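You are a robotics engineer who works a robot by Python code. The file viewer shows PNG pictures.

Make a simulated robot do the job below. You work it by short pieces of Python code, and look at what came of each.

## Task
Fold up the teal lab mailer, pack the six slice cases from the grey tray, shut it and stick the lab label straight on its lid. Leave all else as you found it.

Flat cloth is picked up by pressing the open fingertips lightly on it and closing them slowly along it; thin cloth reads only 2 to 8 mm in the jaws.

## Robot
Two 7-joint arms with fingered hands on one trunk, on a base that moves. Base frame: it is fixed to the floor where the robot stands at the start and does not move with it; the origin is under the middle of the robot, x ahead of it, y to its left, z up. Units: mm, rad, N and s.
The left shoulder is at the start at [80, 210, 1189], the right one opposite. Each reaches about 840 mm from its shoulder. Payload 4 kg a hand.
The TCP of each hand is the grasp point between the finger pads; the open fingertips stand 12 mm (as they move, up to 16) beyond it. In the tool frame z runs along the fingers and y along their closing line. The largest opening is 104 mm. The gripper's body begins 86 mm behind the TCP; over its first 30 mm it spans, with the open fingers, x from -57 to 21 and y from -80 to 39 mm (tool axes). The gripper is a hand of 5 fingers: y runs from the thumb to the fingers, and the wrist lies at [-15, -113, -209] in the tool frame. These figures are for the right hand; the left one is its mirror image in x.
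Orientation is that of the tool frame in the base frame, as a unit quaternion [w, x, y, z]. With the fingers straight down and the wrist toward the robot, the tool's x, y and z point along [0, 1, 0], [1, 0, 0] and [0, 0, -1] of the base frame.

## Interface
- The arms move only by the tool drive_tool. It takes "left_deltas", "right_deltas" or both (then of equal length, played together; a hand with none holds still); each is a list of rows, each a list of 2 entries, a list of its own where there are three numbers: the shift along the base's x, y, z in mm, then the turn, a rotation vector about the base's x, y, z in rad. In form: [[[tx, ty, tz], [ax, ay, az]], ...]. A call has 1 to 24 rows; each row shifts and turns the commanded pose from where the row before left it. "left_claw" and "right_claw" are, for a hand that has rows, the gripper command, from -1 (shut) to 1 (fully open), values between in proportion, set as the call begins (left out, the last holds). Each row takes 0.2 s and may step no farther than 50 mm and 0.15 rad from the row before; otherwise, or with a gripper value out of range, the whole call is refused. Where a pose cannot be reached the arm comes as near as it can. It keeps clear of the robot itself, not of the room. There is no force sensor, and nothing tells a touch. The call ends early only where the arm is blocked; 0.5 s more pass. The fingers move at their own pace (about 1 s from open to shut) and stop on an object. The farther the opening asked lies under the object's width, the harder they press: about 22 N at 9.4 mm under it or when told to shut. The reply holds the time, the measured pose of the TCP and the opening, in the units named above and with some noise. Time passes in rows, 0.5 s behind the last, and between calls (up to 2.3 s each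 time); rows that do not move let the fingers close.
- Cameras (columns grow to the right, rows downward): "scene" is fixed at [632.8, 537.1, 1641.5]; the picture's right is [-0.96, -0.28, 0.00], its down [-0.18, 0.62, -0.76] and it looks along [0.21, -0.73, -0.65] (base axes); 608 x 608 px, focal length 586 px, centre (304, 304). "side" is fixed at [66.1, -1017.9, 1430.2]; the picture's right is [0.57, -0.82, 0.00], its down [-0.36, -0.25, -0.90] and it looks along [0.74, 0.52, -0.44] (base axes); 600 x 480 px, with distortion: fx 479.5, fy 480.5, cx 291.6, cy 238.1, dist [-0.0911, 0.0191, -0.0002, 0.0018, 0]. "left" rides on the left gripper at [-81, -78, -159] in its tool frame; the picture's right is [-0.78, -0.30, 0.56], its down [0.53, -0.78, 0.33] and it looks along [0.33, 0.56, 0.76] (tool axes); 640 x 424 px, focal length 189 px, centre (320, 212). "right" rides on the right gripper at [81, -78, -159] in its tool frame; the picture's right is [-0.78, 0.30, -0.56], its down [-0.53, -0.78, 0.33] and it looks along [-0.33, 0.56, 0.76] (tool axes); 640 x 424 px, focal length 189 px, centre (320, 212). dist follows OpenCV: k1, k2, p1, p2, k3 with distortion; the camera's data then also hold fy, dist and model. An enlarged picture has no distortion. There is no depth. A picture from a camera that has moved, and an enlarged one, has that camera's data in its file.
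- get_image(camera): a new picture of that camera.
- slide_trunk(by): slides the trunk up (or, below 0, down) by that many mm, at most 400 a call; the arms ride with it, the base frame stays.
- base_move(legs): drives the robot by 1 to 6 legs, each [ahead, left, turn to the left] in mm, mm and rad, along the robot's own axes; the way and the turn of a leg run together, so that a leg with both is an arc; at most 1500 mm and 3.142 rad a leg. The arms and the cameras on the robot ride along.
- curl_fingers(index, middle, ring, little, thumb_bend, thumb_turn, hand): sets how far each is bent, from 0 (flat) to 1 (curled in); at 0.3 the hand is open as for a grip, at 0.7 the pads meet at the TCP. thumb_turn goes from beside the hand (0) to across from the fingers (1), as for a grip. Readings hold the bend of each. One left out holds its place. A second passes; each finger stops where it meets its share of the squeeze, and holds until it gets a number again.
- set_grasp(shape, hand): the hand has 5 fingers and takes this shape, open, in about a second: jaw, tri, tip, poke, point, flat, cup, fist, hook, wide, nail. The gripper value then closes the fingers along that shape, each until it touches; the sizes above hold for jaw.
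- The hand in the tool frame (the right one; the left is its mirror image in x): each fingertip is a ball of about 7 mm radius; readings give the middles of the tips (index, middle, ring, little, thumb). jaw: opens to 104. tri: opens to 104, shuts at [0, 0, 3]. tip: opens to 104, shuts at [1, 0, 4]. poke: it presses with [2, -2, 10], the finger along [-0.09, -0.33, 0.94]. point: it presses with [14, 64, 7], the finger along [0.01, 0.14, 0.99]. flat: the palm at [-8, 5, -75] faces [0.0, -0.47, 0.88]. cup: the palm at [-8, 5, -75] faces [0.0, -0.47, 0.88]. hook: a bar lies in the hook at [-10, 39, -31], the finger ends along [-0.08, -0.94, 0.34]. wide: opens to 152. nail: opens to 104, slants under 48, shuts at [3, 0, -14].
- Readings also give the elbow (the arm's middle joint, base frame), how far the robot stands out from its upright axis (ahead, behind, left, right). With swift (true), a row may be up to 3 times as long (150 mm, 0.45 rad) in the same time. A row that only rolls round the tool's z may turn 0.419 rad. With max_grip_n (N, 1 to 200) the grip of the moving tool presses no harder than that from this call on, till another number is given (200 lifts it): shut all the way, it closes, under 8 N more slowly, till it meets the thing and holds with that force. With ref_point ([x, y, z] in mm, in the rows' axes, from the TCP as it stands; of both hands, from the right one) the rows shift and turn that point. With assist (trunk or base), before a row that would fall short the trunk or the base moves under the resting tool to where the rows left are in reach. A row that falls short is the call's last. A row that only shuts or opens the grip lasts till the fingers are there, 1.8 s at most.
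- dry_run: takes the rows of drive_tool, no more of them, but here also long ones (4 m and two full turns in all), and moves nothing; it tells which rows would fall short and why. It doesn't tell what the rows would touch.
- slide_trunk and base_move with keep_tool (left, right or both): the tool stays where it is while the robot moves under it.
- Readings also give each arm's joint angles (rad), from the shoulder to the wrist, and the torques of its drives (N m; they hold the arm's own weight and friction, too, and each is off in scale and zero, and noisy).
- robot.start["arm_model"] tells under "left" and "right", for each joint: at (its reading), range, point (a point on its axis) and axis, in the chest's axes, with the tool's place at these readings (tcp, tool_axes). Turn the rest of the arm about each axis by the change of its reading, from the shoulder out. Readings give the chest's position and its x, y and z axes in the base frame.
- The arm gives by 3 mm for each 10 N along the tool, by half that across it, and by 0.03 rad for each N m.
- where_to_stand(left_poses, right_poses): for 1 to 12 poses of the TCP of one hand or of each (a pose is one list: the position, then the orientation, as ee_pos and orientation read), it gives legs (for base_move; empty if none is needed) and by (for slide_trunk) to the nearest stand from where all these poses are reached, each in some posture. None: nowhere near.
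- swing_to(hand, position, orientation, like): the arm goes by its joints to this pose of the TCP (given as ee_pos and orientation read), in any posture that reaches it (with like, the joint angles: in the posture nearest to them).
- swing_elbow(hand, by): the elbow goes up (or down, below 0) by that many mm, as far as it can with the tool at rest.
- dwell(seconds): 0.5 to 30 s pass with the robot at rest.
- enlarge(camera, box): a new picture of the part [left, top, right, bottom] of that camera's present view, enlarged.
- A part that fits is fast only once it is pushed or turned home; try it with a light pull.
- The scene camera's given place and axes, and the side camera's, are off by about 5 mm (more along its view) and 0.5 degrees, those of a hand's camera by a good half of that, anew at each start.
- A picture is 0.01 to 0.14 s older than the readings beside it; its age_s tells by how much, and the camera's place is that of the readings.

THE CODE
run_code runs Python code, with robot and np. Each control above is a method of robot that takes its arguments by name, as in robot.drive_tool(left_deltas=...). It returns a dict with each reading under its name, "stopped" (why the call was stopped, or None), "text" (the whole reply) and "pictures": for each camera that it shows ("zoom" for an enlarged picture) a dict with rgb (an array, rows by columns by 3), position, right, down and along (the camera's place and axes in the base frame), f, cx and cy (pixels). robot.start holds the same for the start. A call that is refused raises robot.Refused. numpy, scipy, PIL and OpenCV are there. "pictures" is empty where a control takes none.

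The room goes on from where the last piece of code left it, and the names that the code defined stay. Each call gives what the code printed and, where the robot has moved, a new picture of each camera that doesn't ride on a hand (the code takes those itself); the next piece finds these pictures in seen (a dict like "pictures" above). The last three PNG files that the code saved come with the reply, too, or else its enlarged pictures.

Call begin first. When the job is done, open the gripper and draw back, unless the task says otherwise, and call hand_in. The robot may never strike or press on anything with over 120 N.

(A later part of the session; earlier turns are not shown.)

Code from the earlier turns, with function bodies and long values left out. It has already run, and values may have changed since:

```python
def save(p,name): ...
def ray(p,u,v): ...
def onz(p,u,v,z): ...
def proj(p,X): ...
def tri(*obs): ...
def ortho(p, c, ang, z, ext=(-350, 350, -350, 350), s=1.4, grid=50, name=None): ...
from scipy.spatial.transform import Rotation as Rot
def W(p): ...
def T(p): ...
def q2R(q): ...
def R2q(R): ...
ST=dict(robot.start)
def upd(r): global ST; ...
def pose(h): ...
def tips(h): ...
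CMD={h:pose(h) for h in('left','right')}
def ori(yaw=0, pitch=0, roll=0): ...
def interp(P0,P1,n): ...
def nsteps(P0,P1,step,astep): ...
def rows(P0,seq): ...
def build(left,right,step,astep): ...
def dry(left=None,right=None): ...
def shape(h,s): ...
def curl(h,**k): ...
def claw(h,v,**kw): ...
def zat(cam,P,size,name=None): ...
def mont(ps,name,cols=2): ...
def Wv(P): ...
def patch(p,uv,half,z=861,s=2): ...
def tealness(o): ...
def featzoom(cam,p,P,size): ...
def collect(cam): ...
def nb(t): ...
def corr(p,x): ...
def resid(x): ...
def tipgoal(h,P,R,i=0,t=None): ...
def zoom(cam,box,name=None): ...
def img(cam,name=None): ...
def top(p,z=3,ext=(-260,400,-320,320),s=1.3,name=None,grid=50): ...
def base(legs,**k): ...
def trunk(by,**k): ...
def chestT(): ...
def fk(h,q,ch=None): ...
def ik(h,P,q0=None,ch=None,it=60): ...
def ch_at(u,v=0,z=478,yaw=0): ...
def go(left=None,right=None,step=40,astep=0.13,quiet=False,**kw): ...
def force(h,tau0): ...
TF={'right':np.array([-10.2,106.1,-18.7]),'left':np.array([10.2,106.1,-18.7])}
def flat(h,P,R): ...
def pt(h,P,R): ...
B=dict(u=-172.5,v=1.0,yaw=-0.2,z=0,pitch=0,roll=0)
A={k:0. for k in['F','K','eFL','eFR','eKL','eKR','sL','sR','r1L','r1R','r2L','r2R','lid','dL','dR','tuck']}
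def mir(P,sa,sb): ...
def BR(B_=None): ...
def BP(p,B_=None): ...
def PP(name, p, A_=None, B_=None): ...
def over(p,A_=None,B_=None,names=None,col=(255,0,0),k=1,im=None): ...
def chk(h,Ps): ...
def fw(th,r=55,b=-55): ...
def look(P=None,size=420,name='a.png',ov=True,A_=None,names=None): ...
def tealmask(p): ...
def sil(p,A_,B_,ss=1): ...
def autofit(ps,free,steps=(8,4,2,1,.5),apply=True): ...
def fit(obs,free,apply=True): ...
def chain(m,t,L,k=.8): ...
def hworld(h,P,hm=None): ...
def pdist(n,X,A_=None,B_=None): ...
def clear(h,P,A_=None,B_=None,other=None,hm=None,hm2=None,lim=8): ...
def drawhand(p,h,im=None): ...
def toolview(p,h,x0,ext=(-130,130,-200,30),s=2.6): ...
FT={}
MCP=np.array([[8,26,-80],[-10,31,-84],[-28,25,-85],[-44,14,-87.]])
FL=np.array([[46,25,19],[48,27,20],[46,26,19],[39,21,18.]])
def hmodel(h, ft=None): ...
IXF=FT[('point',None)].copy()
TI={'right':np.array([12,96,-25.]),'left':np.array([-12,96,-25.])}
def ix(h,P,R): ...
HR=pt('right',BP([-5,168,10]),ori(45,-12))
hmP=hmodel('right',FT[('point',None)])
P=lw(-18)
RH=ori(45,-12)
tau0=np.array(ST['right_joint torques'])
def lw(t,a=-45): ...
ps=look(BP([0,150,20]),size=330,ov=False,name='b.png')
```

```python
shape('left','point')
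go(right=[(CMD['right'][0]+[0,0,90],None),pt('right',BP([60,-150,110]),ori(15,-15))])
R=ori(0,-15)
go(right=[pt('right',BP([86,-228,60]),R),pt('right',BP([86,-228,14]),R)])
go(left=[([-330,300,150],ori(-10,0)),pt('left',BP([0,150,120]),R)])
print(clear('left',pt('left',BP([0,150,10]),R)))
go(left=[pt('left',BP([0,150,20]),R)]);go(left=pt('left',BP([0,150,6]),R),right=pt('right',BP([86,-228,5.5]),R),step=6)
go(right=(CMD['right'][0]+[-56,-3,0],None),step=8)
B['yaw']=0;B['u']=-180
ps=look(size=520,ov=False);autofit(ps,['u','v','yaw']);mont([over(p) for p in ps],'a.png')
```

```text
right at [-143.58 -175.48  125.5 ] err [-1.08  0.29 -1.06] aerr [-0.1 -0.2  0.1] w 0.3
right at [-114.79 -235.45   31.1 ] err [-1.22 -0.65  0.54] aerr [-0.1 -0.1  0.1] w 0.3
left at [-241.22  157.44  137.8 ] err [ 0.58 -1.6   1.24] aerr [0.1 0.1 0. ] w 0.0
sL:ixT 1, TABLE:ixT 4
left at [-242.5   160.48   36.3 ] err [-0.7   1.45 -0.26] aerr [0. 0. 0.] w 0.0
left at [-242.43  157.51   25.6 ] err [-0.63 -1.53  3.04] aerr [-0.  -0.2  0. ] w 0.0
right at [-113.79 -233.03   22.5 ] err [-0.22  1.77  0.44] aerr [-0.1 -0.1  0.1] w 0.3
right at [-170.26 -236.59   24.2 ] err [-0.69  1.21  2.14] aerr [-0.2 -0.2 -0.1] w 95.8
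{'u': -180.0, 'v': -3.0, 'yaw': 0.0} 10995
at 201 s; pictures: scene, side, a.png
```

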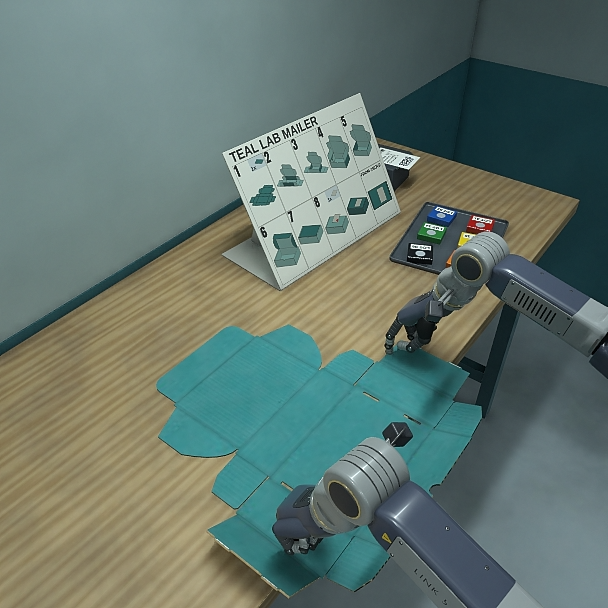

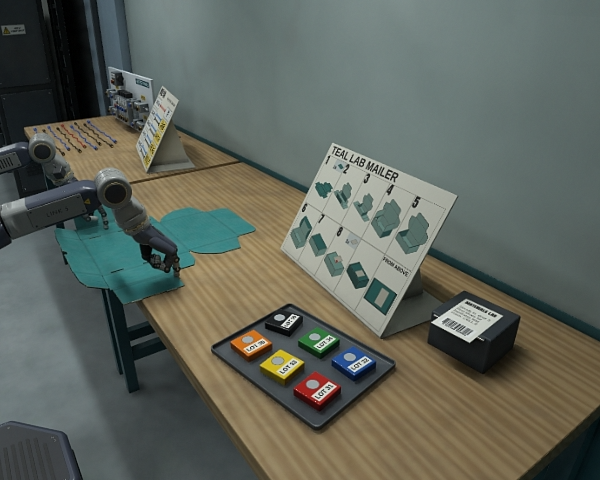

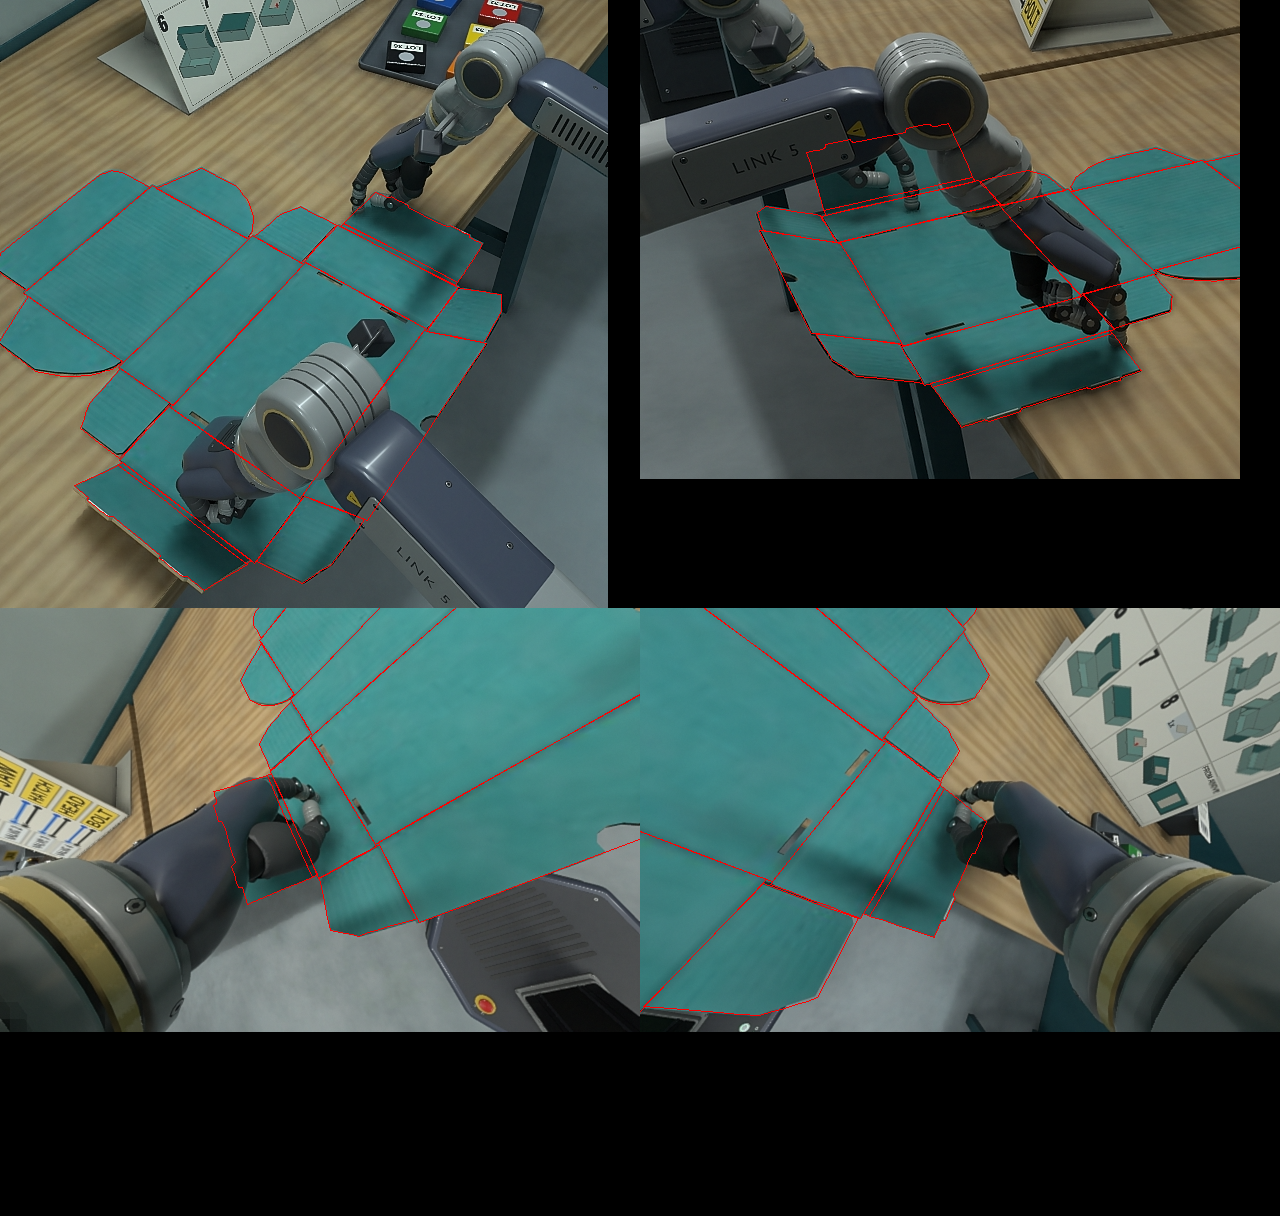

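```python
def rw(t,a=-52): return ix('right',PP('r2R',[a,-250,-8.5],{'r1R':t/2,'r2R':t/2}),ori(12+(max(t,40)-40)*.5,40-max(0,t)*.2))
go(right=[(CMD['right'][0]+[0,0,60],None),([-330,-300,120],ori(20,10))],left=(CMD['left'][0]+[0,0,100],None));curl('right',index=0.0)
P=rw(-18)
go(right=[(P[0]+[-70,-20,120],P[1]),(P[0]+[-70,-20,0],P[1])])
RH=ori(-45,-12)
go(left=[pt('left',BP([0,-168,110]),RH),pt('left',BP([0,-168,20]),RH)]);tau0=np.array(ST['left_joint torques'])
go(left=pt('left',BP([0,-168,0]),RH),step=6);print(force('left',tau0),ST['right_fingertips'][0])
go(right=P,step=20)
go(right=[rw(t) for t in range(-10,41,10)]+[rw(t,-45) for t in range(45,81,7)],step=10)
ps=look(BP([0,-150,20]),size=330,A_={'r1R':40,'r2R':40})
go(right=[rw(t,-45) for t in range(70,19,-10)],step=10)
go(right=(CMD['right'][0]+[-50,-50,20],None))
A['r1R']=27;A['r2R']=13
ps=look(BP([0,-150,20]),size=330,ov=False,name='b.png');autofit(ps,['u','v','yaw','r1R','r2R','sR']);mont([over(p) for p in ps],'b.png')
```

```text
left at [-243.26  159.12  126.4 ] err [-1.46  0.08  3.84] aerr [-0.  -0.  -0.1] w 0.0
right at [-331.89 -298.83  118.  ] err [-1.89  1.17 -2.  ] aerr [-0.1 -0.4 -0.2] w 0.2
right at [-356.43 -288.75 -106.8 ] err [-0.71  2.59 -1.65] aerr [ 0.   0.  -0.1] w 52.4
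left at [-215.01 -116.88   34.9 ] err [-0.65 -0.05  1.59] aerr [-0.  0.  0.] w 0.0
left at [-213.5  -118.02   20.2 ] err [ 0.86 -1.18  6.89] aerr [-1.3 -0.8 -0.1] w 96.1
[-4.03  2.44 15.13] [11.2, 97.6, -26.2]
right at [-285.27 -269.58 -104.8 ] err [0.45 1.75 0.35] aerr [ 0.1 -0.1 -0.1] w 52.4
right at [-284.18 -265.74   -4.8 ] err [ 0.22  0.75 -0.3 ] aerr [ 0.   0.1 -0.4] w 53.8
right at [-285.04 -276.89  -63.6 ] err [-0.94  0.5  -0.06] aerr [ 0.1 -0.1 -0.4] w 50.4
right at [-334.17 -325.83  -39.7 ] err [-0.07  1.55  3.84] aerr [ 0.1 -0.1 -0.4] w 50.3
{'u': -179.0, 'v': -3.5, 'yaw': 0.0, 'r1R': 27.0, 'r2R': 13.0, 'sR': 0.0} 8454
at 222 s; pictures: scene, side, a.png, b.png
```

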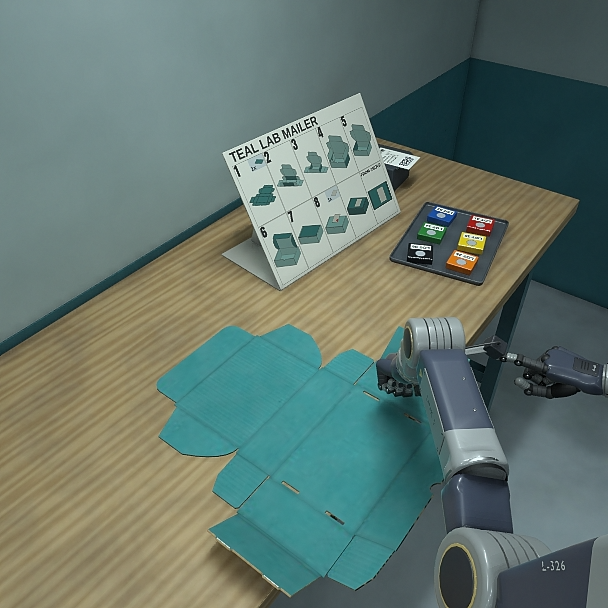

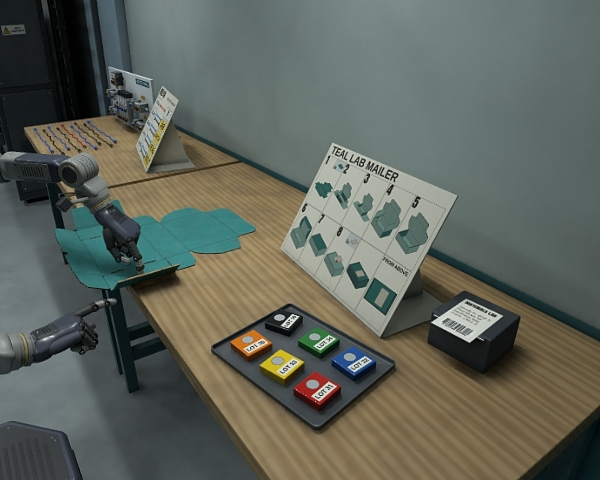

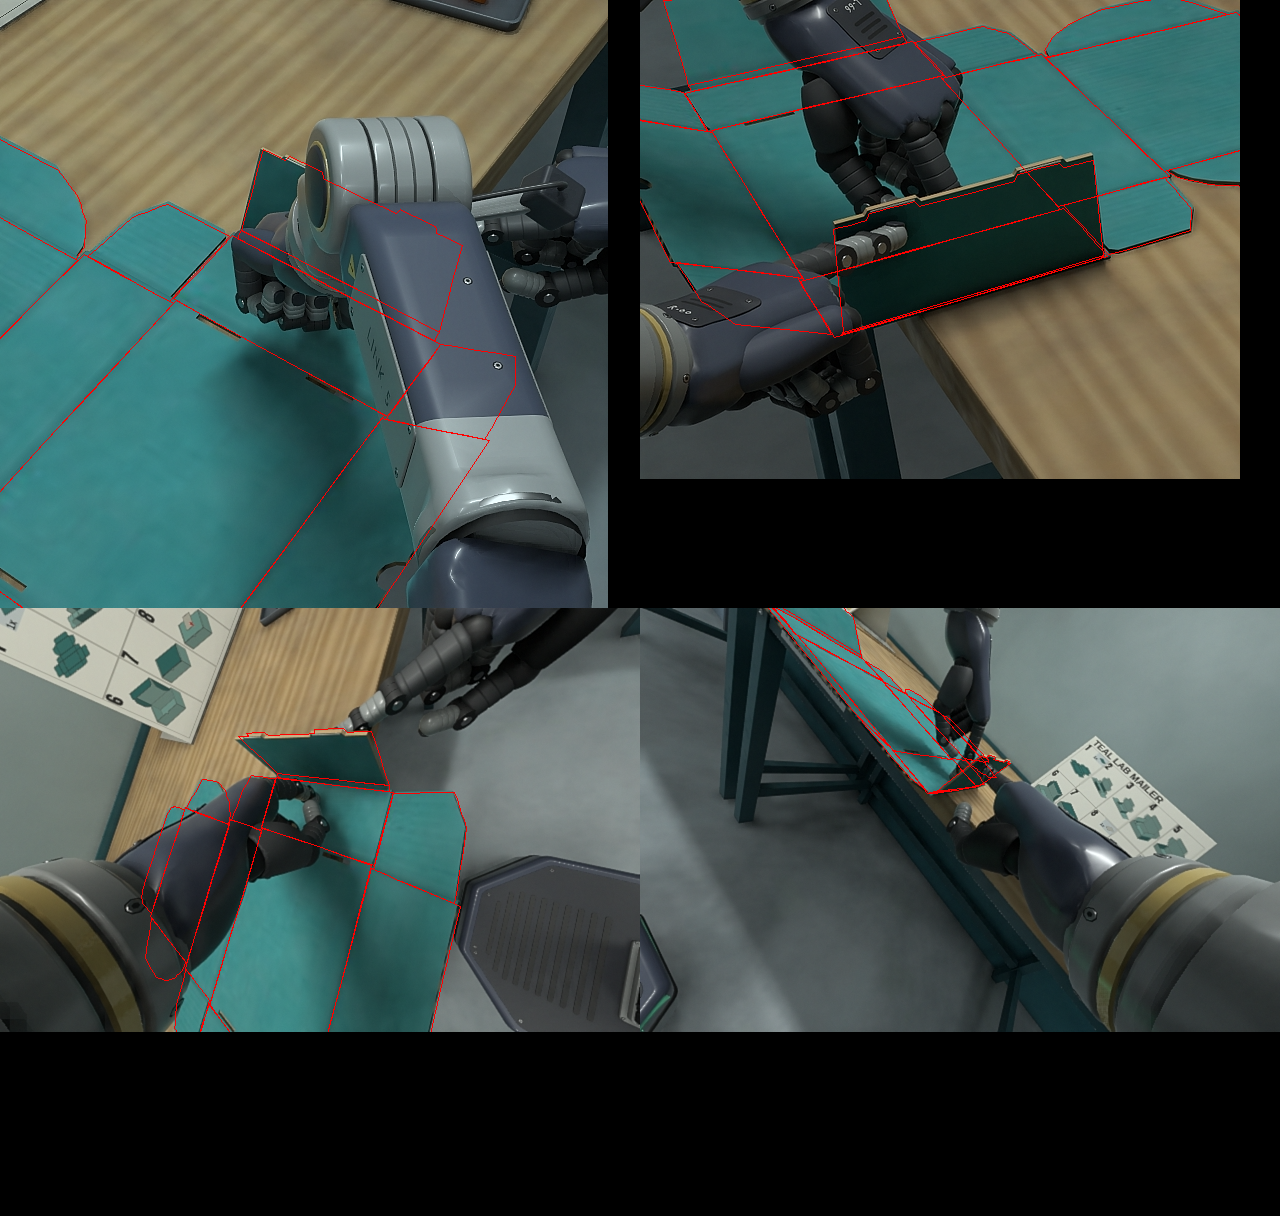

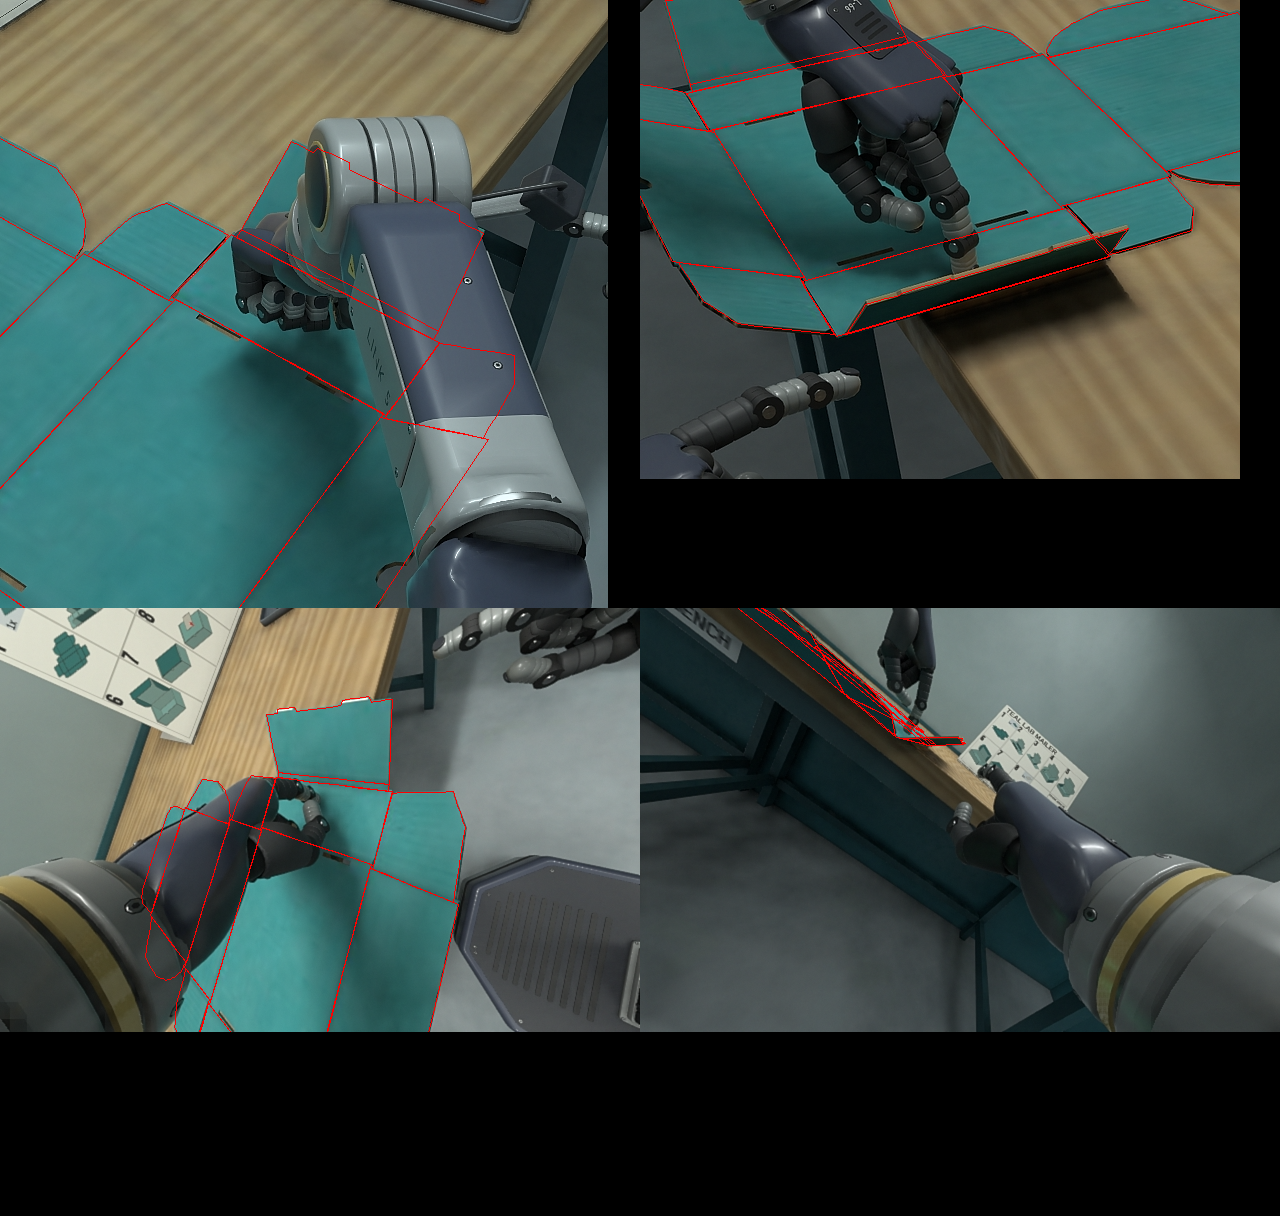

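```python
go(left=[(CMD['left'][0]+[0,0,100],None),pt('left',BP([-66,20,130]),ori(-60,-15))],right=[(CMD['right'][0]+[0,0,60],None),([-330,-380,130],ori(40,10))])
shape('right','flat')
base([[90,0,0]]);trunk(-60)
hmF=hmodel('right',FT[('flat',None)])
def lidp(t,a=240,b=-100):
    R=Rot.from_euler('y',-max(0,t-10)*.6,degrees=True)*ori(68,22+min(max(t-5,0),20)*.7)
    X=PP('lid',[a,b,-9],{'K':t});X[2]=max(X[2],16)
    return flat('right',X,R)
chk('right',[lidp(t) for t in(0,10,20,40,60,80)])
for t in(0,10,20,40,60,80): print(t,clear('right',lidp(t),{'K':t},hm=hmF,other=pt('left',BP([30,20,10]),ori(-60,-15)),lim=12))
P=lidp(0);print(P[0],clear('right',(P[0]+[-35,-85,0],P[1]),hm=hmF,lim=20))
X,r_,N=hworld('right',P,hmF);print((X[:,0]+r_).max(),X[(X[:,0]+r_).argmax()])
```

```text
left at [-265.31   74.5   149.3 ] err [-1.52 -2.53  2.74] aerr [-0.3 -0.   0. ] w 96.2
right at [-330.36 -378.46  131.7 ] err [-0.36  1.54  1.7 ] aerr [ 0.   0.1 -0.1] w 50.3
robot [-595.82    0.17] -0.0930478646283807
chest z 1278.9
right [(0, 0), (0, 0), (0, 0), (0, 0), (0, 0), (0, 0)] [ 0.12  0.4   0.49  1.06  1.4  -1.64 -2.39]
0 lid:miT 6, dR:miT 8, TABLE:th1 8
10 lid:ix3 -7, dR:ri2 -9, TABLE:th1 7
20 lid:ix3 -7, dR:ri1 -9
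40 lid:ixT -8, dR:mi2 -9
60 lid:ixT -6, dR:mi2 -9
80 lid:ixT -3, dR:mi2 -9
[  17.32 -184.39  -41.08] dR:miT 14, TABLE:th1 8
97.03561056236795 [  90.04 -152.56   20.78]
at 228 s; pictures: scene, side
```

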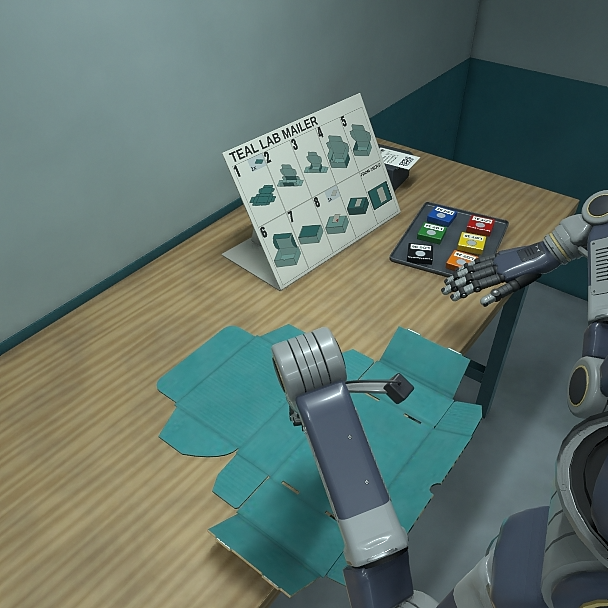

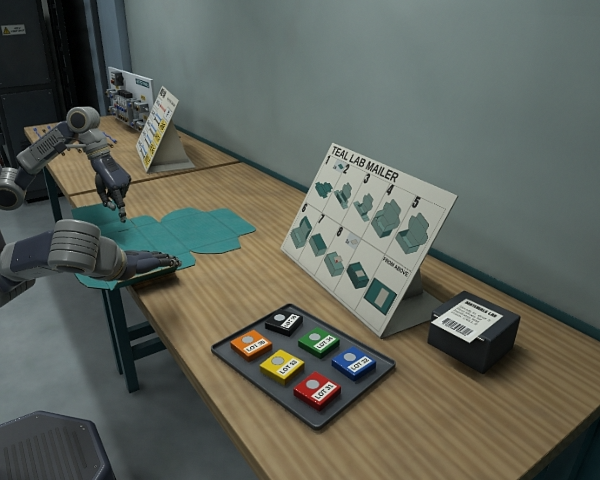

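```python
P=lidp(0);Pb=(P[0]+[-34,-84,0],P[1])
go(right=[(Pb[0]+[-60,-40,110],Pb[1]),(Pb[0]+[0,0,90],Pb[1]),Pb],step=30)
RH=ori(-60,-15)
go(left=pt('left',BP([-65,10,18]),RH))
go(left=pt('left',BP([-65,10,2]),RH),step=2.5);print(tips('left')[0])
ps=look(BP([100,-50,20]),size=520,ov=False)
```

```text
right at [ -17.14 -270.81  -41.3 ] err [-0.45 -2.42 -0.22] aerr [-0.1 -0.1 -0.2] w 95.8
left at [-262.86   67.84   35.  ] err [-0.07  0.8   0.44] aerr [-0.1  0.   0. ] w 96.2
left at [-262.99   66.5    18.7 ] err [-0.2  -0.53  0.14] aerr [-0.4 -0.1  0. ] w 96.2
[-245.46    7.32    3.15]
at 235 s; pictures: scene, side, a.png
```

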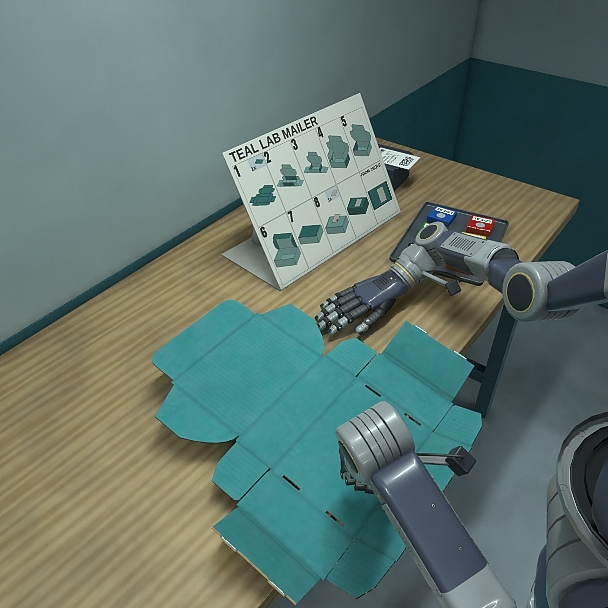

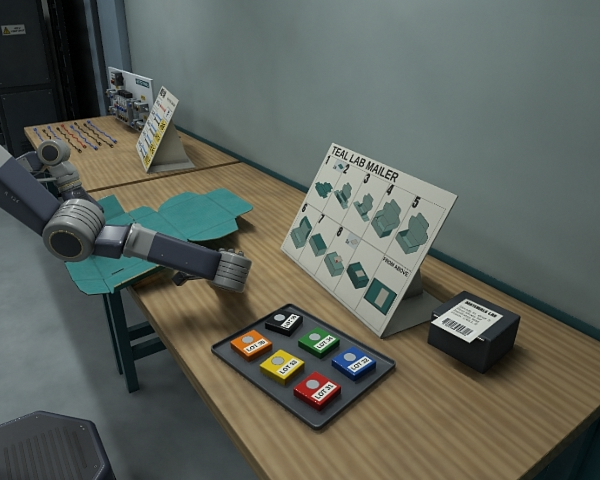

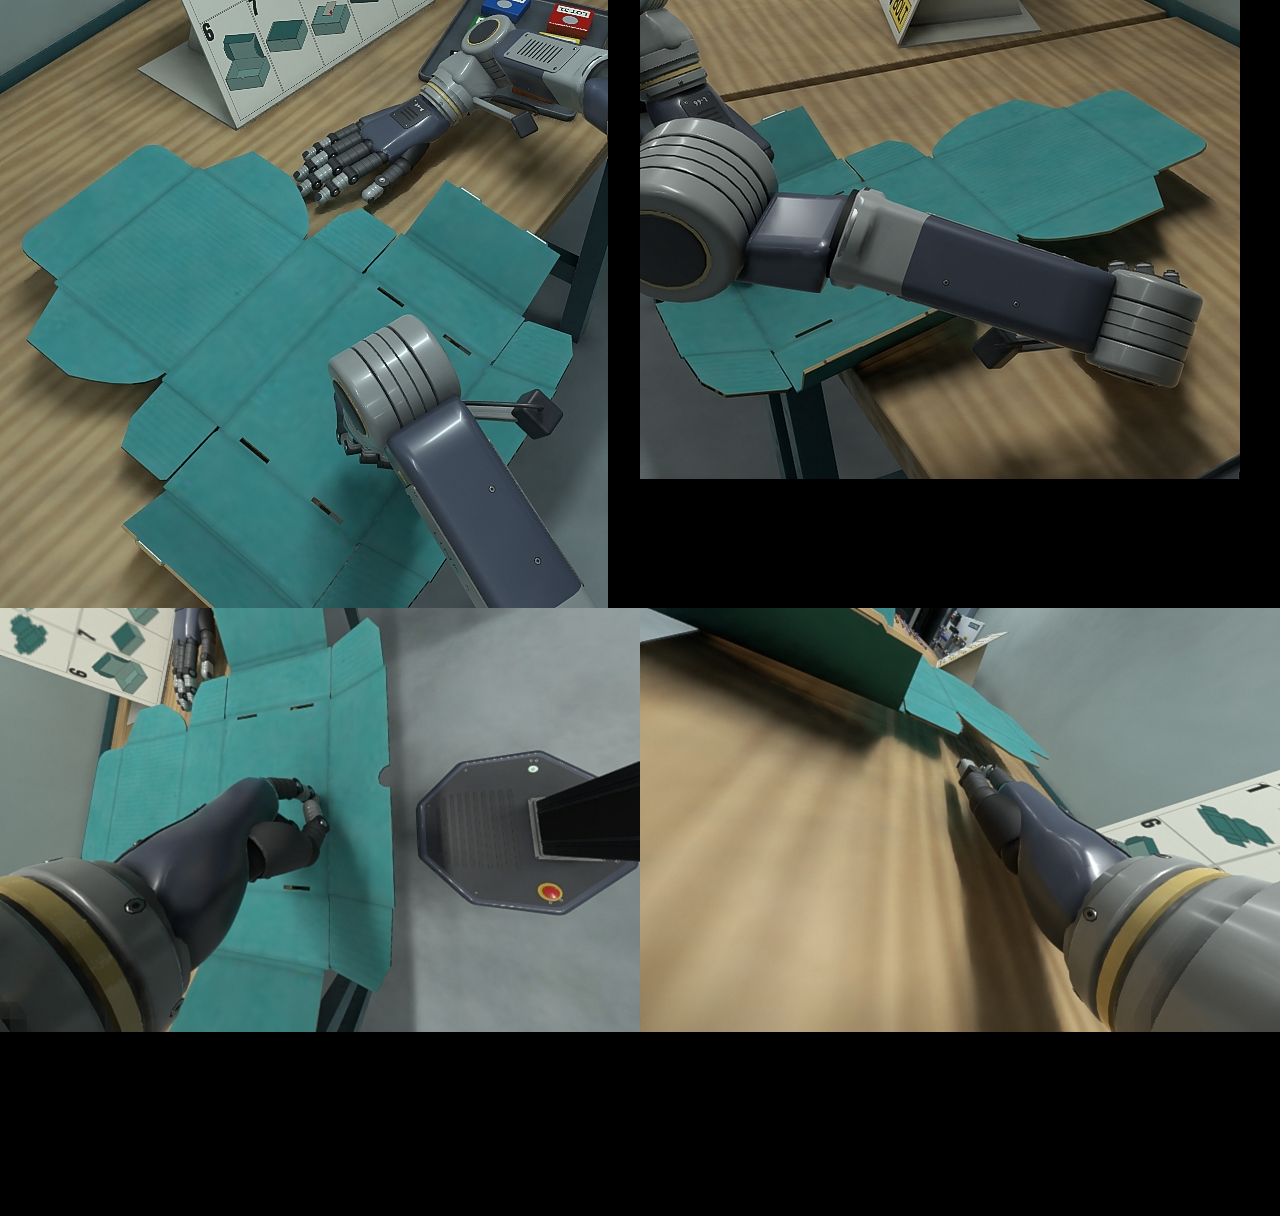

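```python
B0=dict(B);A0=dict(A);B['pitch']=-11;B['z']=6
autofit(ps[:3],['pitch','z','u','K','lid'],steps=(4,2,1));print(PP('dR',[240,-169,0]),clear('right',lidp(0),lim=12))
go(right=lidp(0),step=15)
mont([zat('scene',BP([200,-120,20]),330),img('right')],'b.png')
B.update(B0);A.update(A0)
go(left=pt('left',BP([-65,10,30]),RH),step=4)
go(left=pt('left',BP([30,10,35]),RH))
go(left=pt('left',BP([30,10,1]),RH),step=5);print(tips('left')[0])
A['K']=10
ps=look(BP([100,-50,20]),size=520,ov=False);autofit(ps[:3],['u','v','yaw','K','lid']);mont([over(p) for p in ps],'a.png')
```

```text
{'pitch': -10.0, 'z': 10, 'u': -182.0, 'K': 0.0, 'lid': 0.0} 8046
[  54.09 -172.5    53.15] lid:ix3 -8, dR:mi2 -9
right at [  10.37 -185.07  -12.7 ] err [-1.6  -0.67  0.09] aerr [-0.1 -0.  -0.1] w 0.0
left at [-262.69   68.23   47.5 ] err [0.1  1.19 0.94] aerr [-0.  -0.  -0.1] w 96.2
left at [-165.61   67.56   50.5 ] err [ 2.18  0.52 -1.06] aerr [ 0. -0.  0.] w 96.2
left at [-163.92   69.6    23.5 ] err [3.86 2.56 5.94] aerr [-1.4 -0.9  0.2] w 96.2
[-143.71    9.7     8.99]
{'u': -183.0, 'v': 3.0, 'yaw': 6.0, 'K': 27.0, 'lid': -8.0} 9889
at 242 s; pictures: scene, side, b.png, a.png
```

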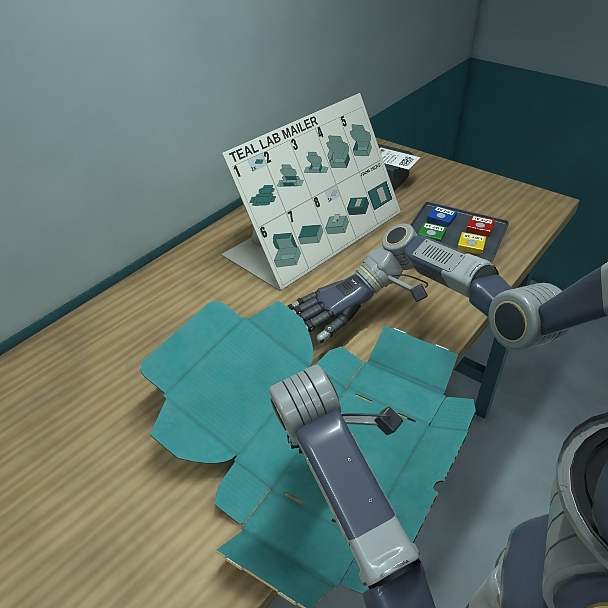

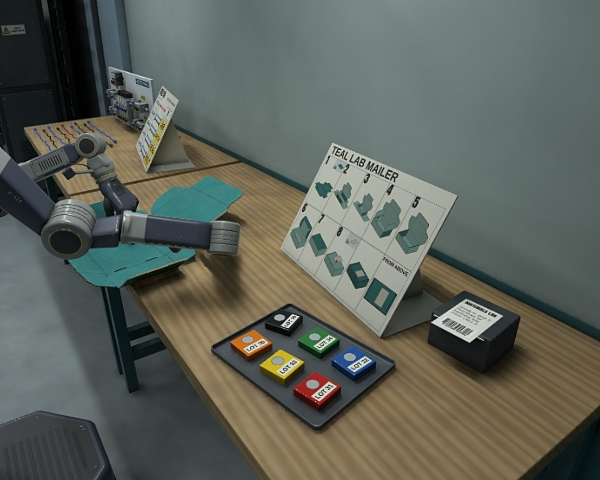

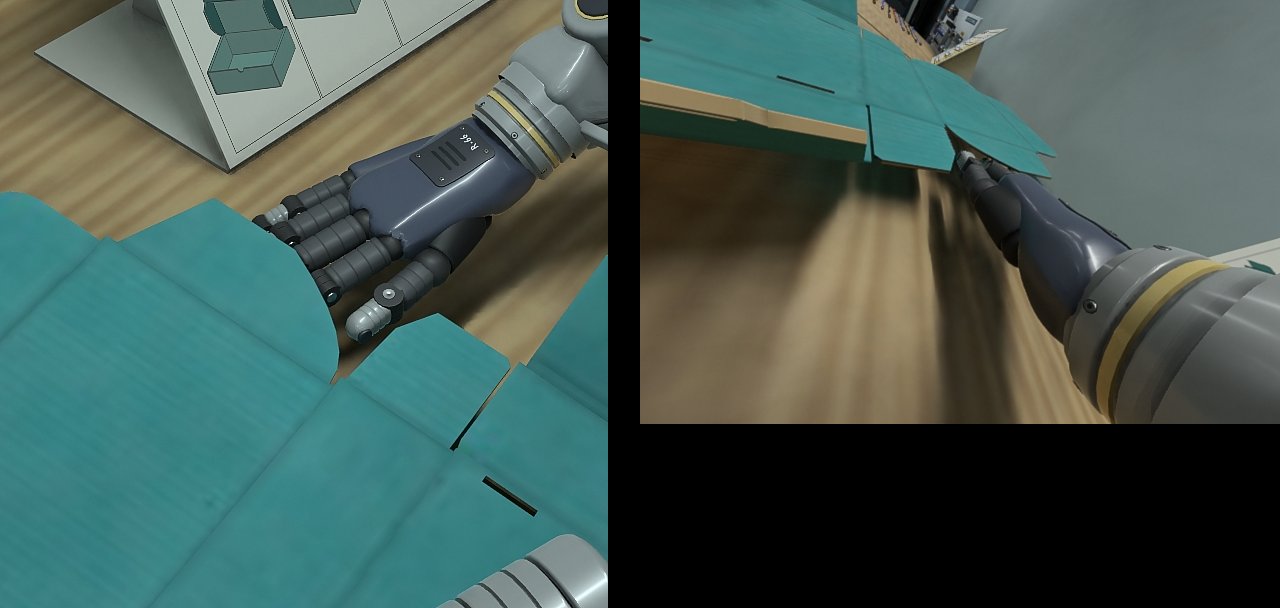

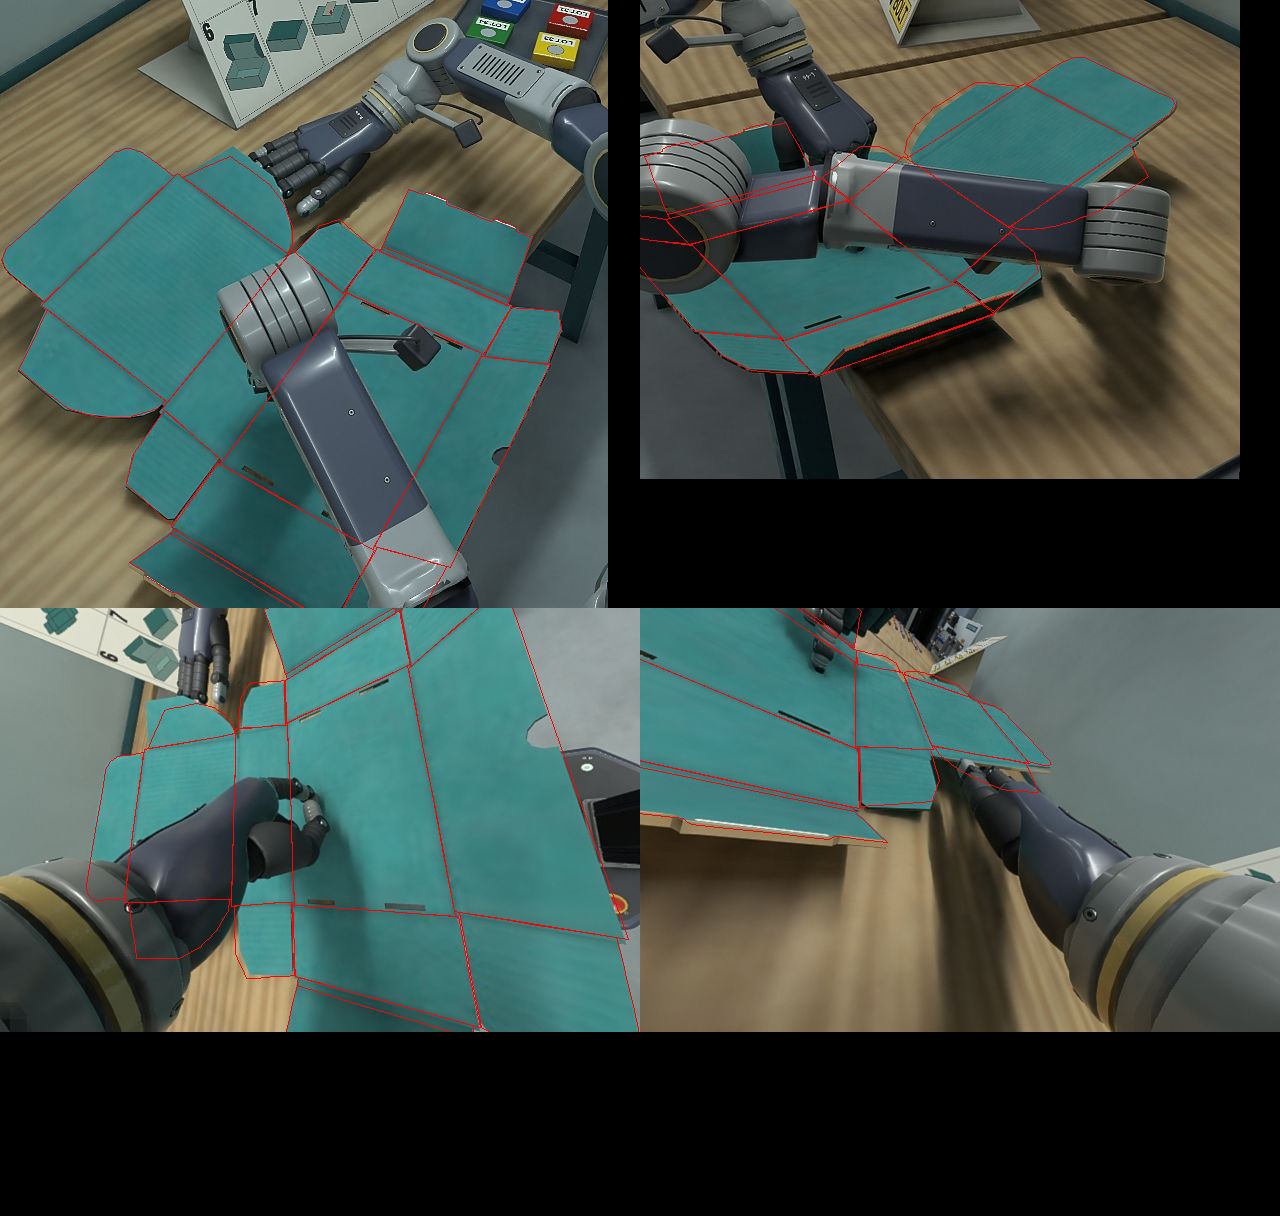

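```python
A['lid']=0
def lidp(t,a=235,b=-88):
    R=Rot.from_euler('z',B['yaw'],degrees=True)*Rot.from_euler('y',-t*.8,degrees=True)*ori(80,min(48,25+t*.7))
    return flat('right',PP('lid',[a,b,-11],{'K':t}),R)
ts=[22,30,40,50,60,70,80,90,100,110]
chk('right',[lidp(t) for t in ts])
for t in ts: print(t,(lidp(t)[0]+lidp(t)[1].apply(TF['right'])),clear('right',lidp(t),{'K':t},lim=12))
dry(right=[lidp(t) for t in ts[:6]]);
```

```text
right [(37, 12), (41, 13), (37, 12), (29, 10), (21, 7), (13, 5), (12, 10), (12, 5), (15, 8), (20, 11)] [ 0.18  0.53  0.28  0.93  1.52 -1.93 -2.98]
22 [ 52.49 -60.73  50.86] lid:ix3 1, dR:ix1 -1, TABLE:cam -22
30 [ 44.2  -61.61  71.47] lid:miT 2, dR:ix2 2, TABLE:cam -22
40 [ 29.95 -63.1   95.28] lid:ix3 2, dR:ix2 2, TABLE:cam -22
50 [ 11.81 -65.01 116.23] lid:ix3 2, dR:ix2 1, TABLE:cam -22
60 [ -9.68 -67.27 133.7 ] lid:ix3 1, dR:ix2 -0, TABLE:cam -19
70 [-33.85 -69.81 147.15] lid:ix3 -0, dR:ix2 -1, TABLE:cam -12
80 [-59.99 -72.56 156.17] lid:ix3 -1, dR:ix2 -2, TABLE:cam -8
90 [-87.28 -75.42 160.5 ] lid:ix3 -2, dR:ix2 -3, TABLE:cam -5
100 [-114.9   -78.33  159.99] lid:ix3 -3, dR:ix2 -4, TABLE:cam -5
110 [-142.02  -81.18  154.67] lid:ix3 -4, dR:ix2 -5, TABLE:cam -7
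right hand would fall short: row 1, 2, 3, 4, 5, 6 (row 1: joint 4 at its end (1 is at the shoulder); short by 54.0 mm and 0.384 rad; the last pose is in reach with the trunk moved by -50.0 mm; with assist the robot looks for a place from which the rows are in reach)
right fingertips at the last pose, as now bent (base frame): [[810.0, -127.0, 986.0], [821.0, -125.0, 1009.0], [831.0, -141.0, 1023.0], [840.0, -170.0, 1033.0], [792.0, -162.0, 949.0]]
at 242 s; pictures: scene, side
```

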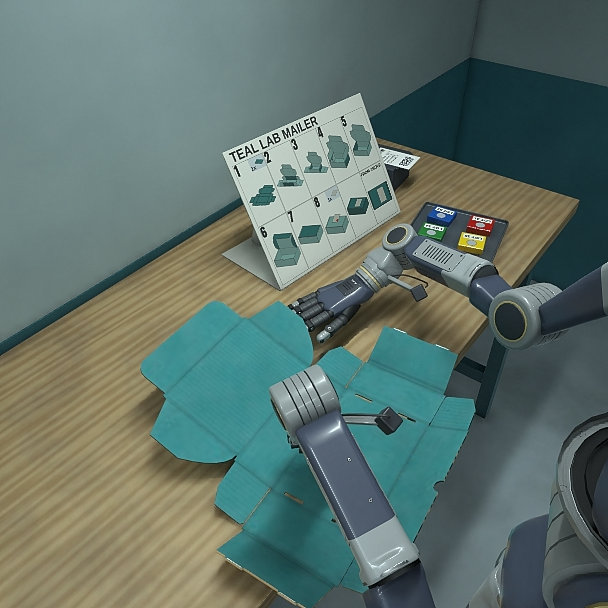

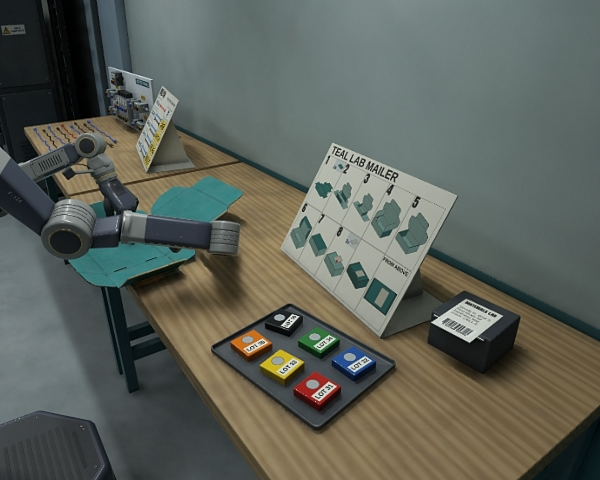

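```python
def pnormal(n,A_=None):
    o,e=PP(n,[[0,0,0],[0,0,1]],A_);return e-o
def touch(h,P,names,nrm,A_=None,hm=None,gap=0):
    # slide the hand from far outside along nrm until it touches the panels
    hm=hm or hmodel(h);p=P[0]-nrm*90
    for _ in range(60):
        X,r,N=hworld(h,(p,P[1]),hm);d=min((pdist(n,X,A_)-r).min() for n in names)-gap
        if d<0.3: break
        p=p+nrm*min(d,15)
    return (p,P[1])
def lidp(t,a=262,b=-88):
    R=Rot.from_euler('y',-(t-15)*.45,degrees=True)*ori(70+t*.2,min(36,22+(t-20)*.6))
    P=flat('right',PP('lid',[a,b,-9],{'K':t}),R);return touch('right',P,['lid','dR'],pnormal('lid',{'K':t}),{'K':t})
ts=[24,30,40,50,60,70,80,90,100,110]
LP=[lidp(t) for t in ts];chk('right',LP);print(CMD['right'][0]+CMD['right'][1].apply(TF['right']))
for t,P in zip(ts,LP): print(t,(P[0]+P[1].apply(TF['right'])),clear('right',P,{'K':t},lim=15),'|',clear('left',CMD['left'],{'K':t},other=P))
dry(right=LP[:7]);
```

```text
right [(13, 4), (11, 4), (9, 3), (4, 1), (0, 0), (0, 0), (0, 0), (0, 0), (0, 0), (0, 0)] [ 0.1   0.57  0.43  1.2   1.14 -1.93 -2.26]
[  55.66 -103.5    44.29]
24 [ 90.94 -56.69  31.6 ] dR:ix1 0 | base:ixT -8, TABLE:ixT -6
30 [ 84.38 -57.38  55.48] lid:thT 15, dR:ix1 0 | base:ixT -8, TABLE:ixT -6
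40 [ 68.57 -59.04  91.01] lid:ix2 12, dR:ix1 0 | base:ixT -8, TABLE:ixT -6
50 [ 51.46 -60.84 118.02] lid:ix2 13, dR:thT 0 | base:ixT -8, TABLE:ixT -6
60 [ 32.93 -62.79 140.14] dR:thT -0 | base:ixT -8, TABLE:ixT -6
70 [ 10.56 -65.14 159.63] dR:thT 0 | base:ixT -8, TABLE:ixT -6
80 [-15.37 -67.87 175.68] dR:thT -0 | base:ixT -8, K:li1 6, lid:li1 6, TABLE:ixT -6
90 [-44.4  -70.92 187.5 ] dR:thT -0 | base:ixT -8, K:li1 -6, lid:palm -12, TABLE:ixT -6
100 [-75.84 -74.22 194.34] dR:thT -0 | base:ixT -8, K:li2 -8, lid:wrist -25, tuck:wrist -27, dL:wrist -24, TABLE:ixT -6
110 [-108.79  -77.68  195.57] dR:thT 0 | base:ixT -8, K:ri1 -9, lid:wrist -26, tuck:wrist -25, dL:wrist -26, TABLE:ixT -6
right hand would fall short: row 1, 2, 3, 4 (row 1: joint 4 at its end (1 is at the shoulder); short by 27.0 mm and 0.052 rad; another posture of the arm reaches the last pose; with assist the robot looks for a place from which the rows are in reach)
right fingertips at the last pose, as now bent (base frame): [[818.0, -131.0, 1024.0], [839.0, -129.0, 1037.0], [853.0, -147.0, 1046.0], [862.0, -177.0, 1054.0], [779.0, -162.0, 1005.0]]
at 242 s; pictures: scene, side
```

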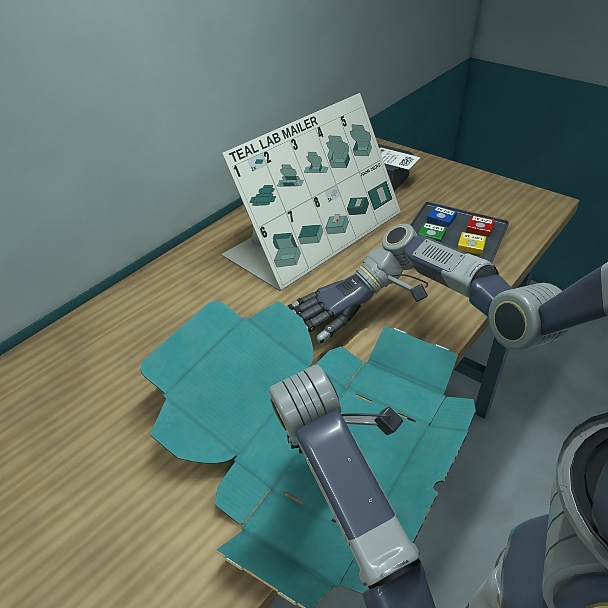

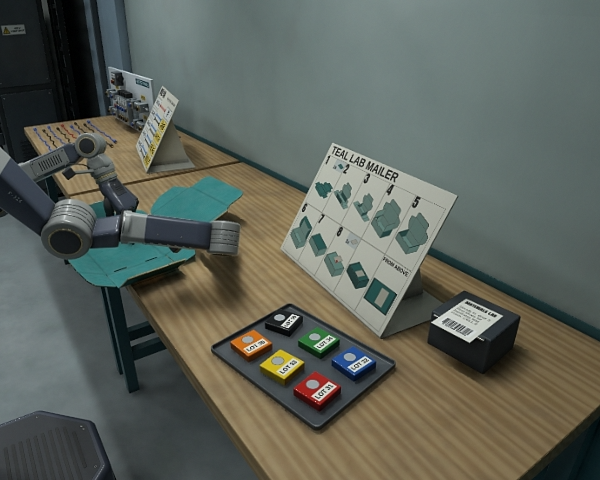

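```python
def lidp(t,b=-98):
    a=235+min(25,(t-24)*.6)
    R=Rot.from_euler('y',-(t-24)*.45,degrees=True)*ori(68+(t-24)*.33,min(36,22+(t-24)*.6))
    P=flat('right',PP('lid',[a,b,-9],{'K':t}),R);return touch('right',P,['lid','dR'],pnormal('lid',{'K':t}),{'K':t})
ts=[34,42,50,60,70,78]
LP=[lidp(t) for t in ts];chk('right',LP)
for t,P in zip(ts,LP): print(t,(P[0]+P[1].apply(TF['right'])),clear('right',P,{'K':t},lim=15))
r=dry(right=LP)
if 'short' not in r['text']:
    go(right=LP,step=15)
    A['K']=72;ps=look(BP([70,-30,100]),size=520,ov=False);autofit(ps[:2],['u','v','yaw','K','lid','dR']);mont([over(p) for p in ps],'a.png')
```

```text
right [(0, 0), (0, 0), (0, 0), (0, 0), (0, 0), (0, 0)] [ 0.19  0.85  0.35  0.62  1.04 -1.74 -2.18]
34 [ 66.   -69.37  53.33] dR:ix1 0
42 [ 58.02 -70.21  81.96] dR:ix1 0
50 [ 49.   -71.16 106.09] dR:thT 0
60 [ 35.01 -72.63 133.3 ] dR:thT -0
70 [ 14.15 -74.82 156.57] dR:thT 0
78 [ -6.6  -77.   170.25] dR:thT 0
every row is in reach
right fingertips at the last pose, as now bent (base frame): [[822.0, -142.0, 1020.0], [844.0, -141.0, 1032.0], [859.0, -159.0, 1039.0], [868.0, -189.0, 1045.0], [781.0, -172.0, 1003.0]]
right at [   9.57 -150.88   91.9 ] err [-1.48  0.02 -1.29] aerr [ 0.  -0.1  0.1] w 96.0
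{'u': -181.0, 'v': 2.5, 'yaw': 13.0, 'K': 72.0, 'lid': 3.0, 'dR': 22.0} 7350
at 245 s; pictures: scene, side, a.png
```

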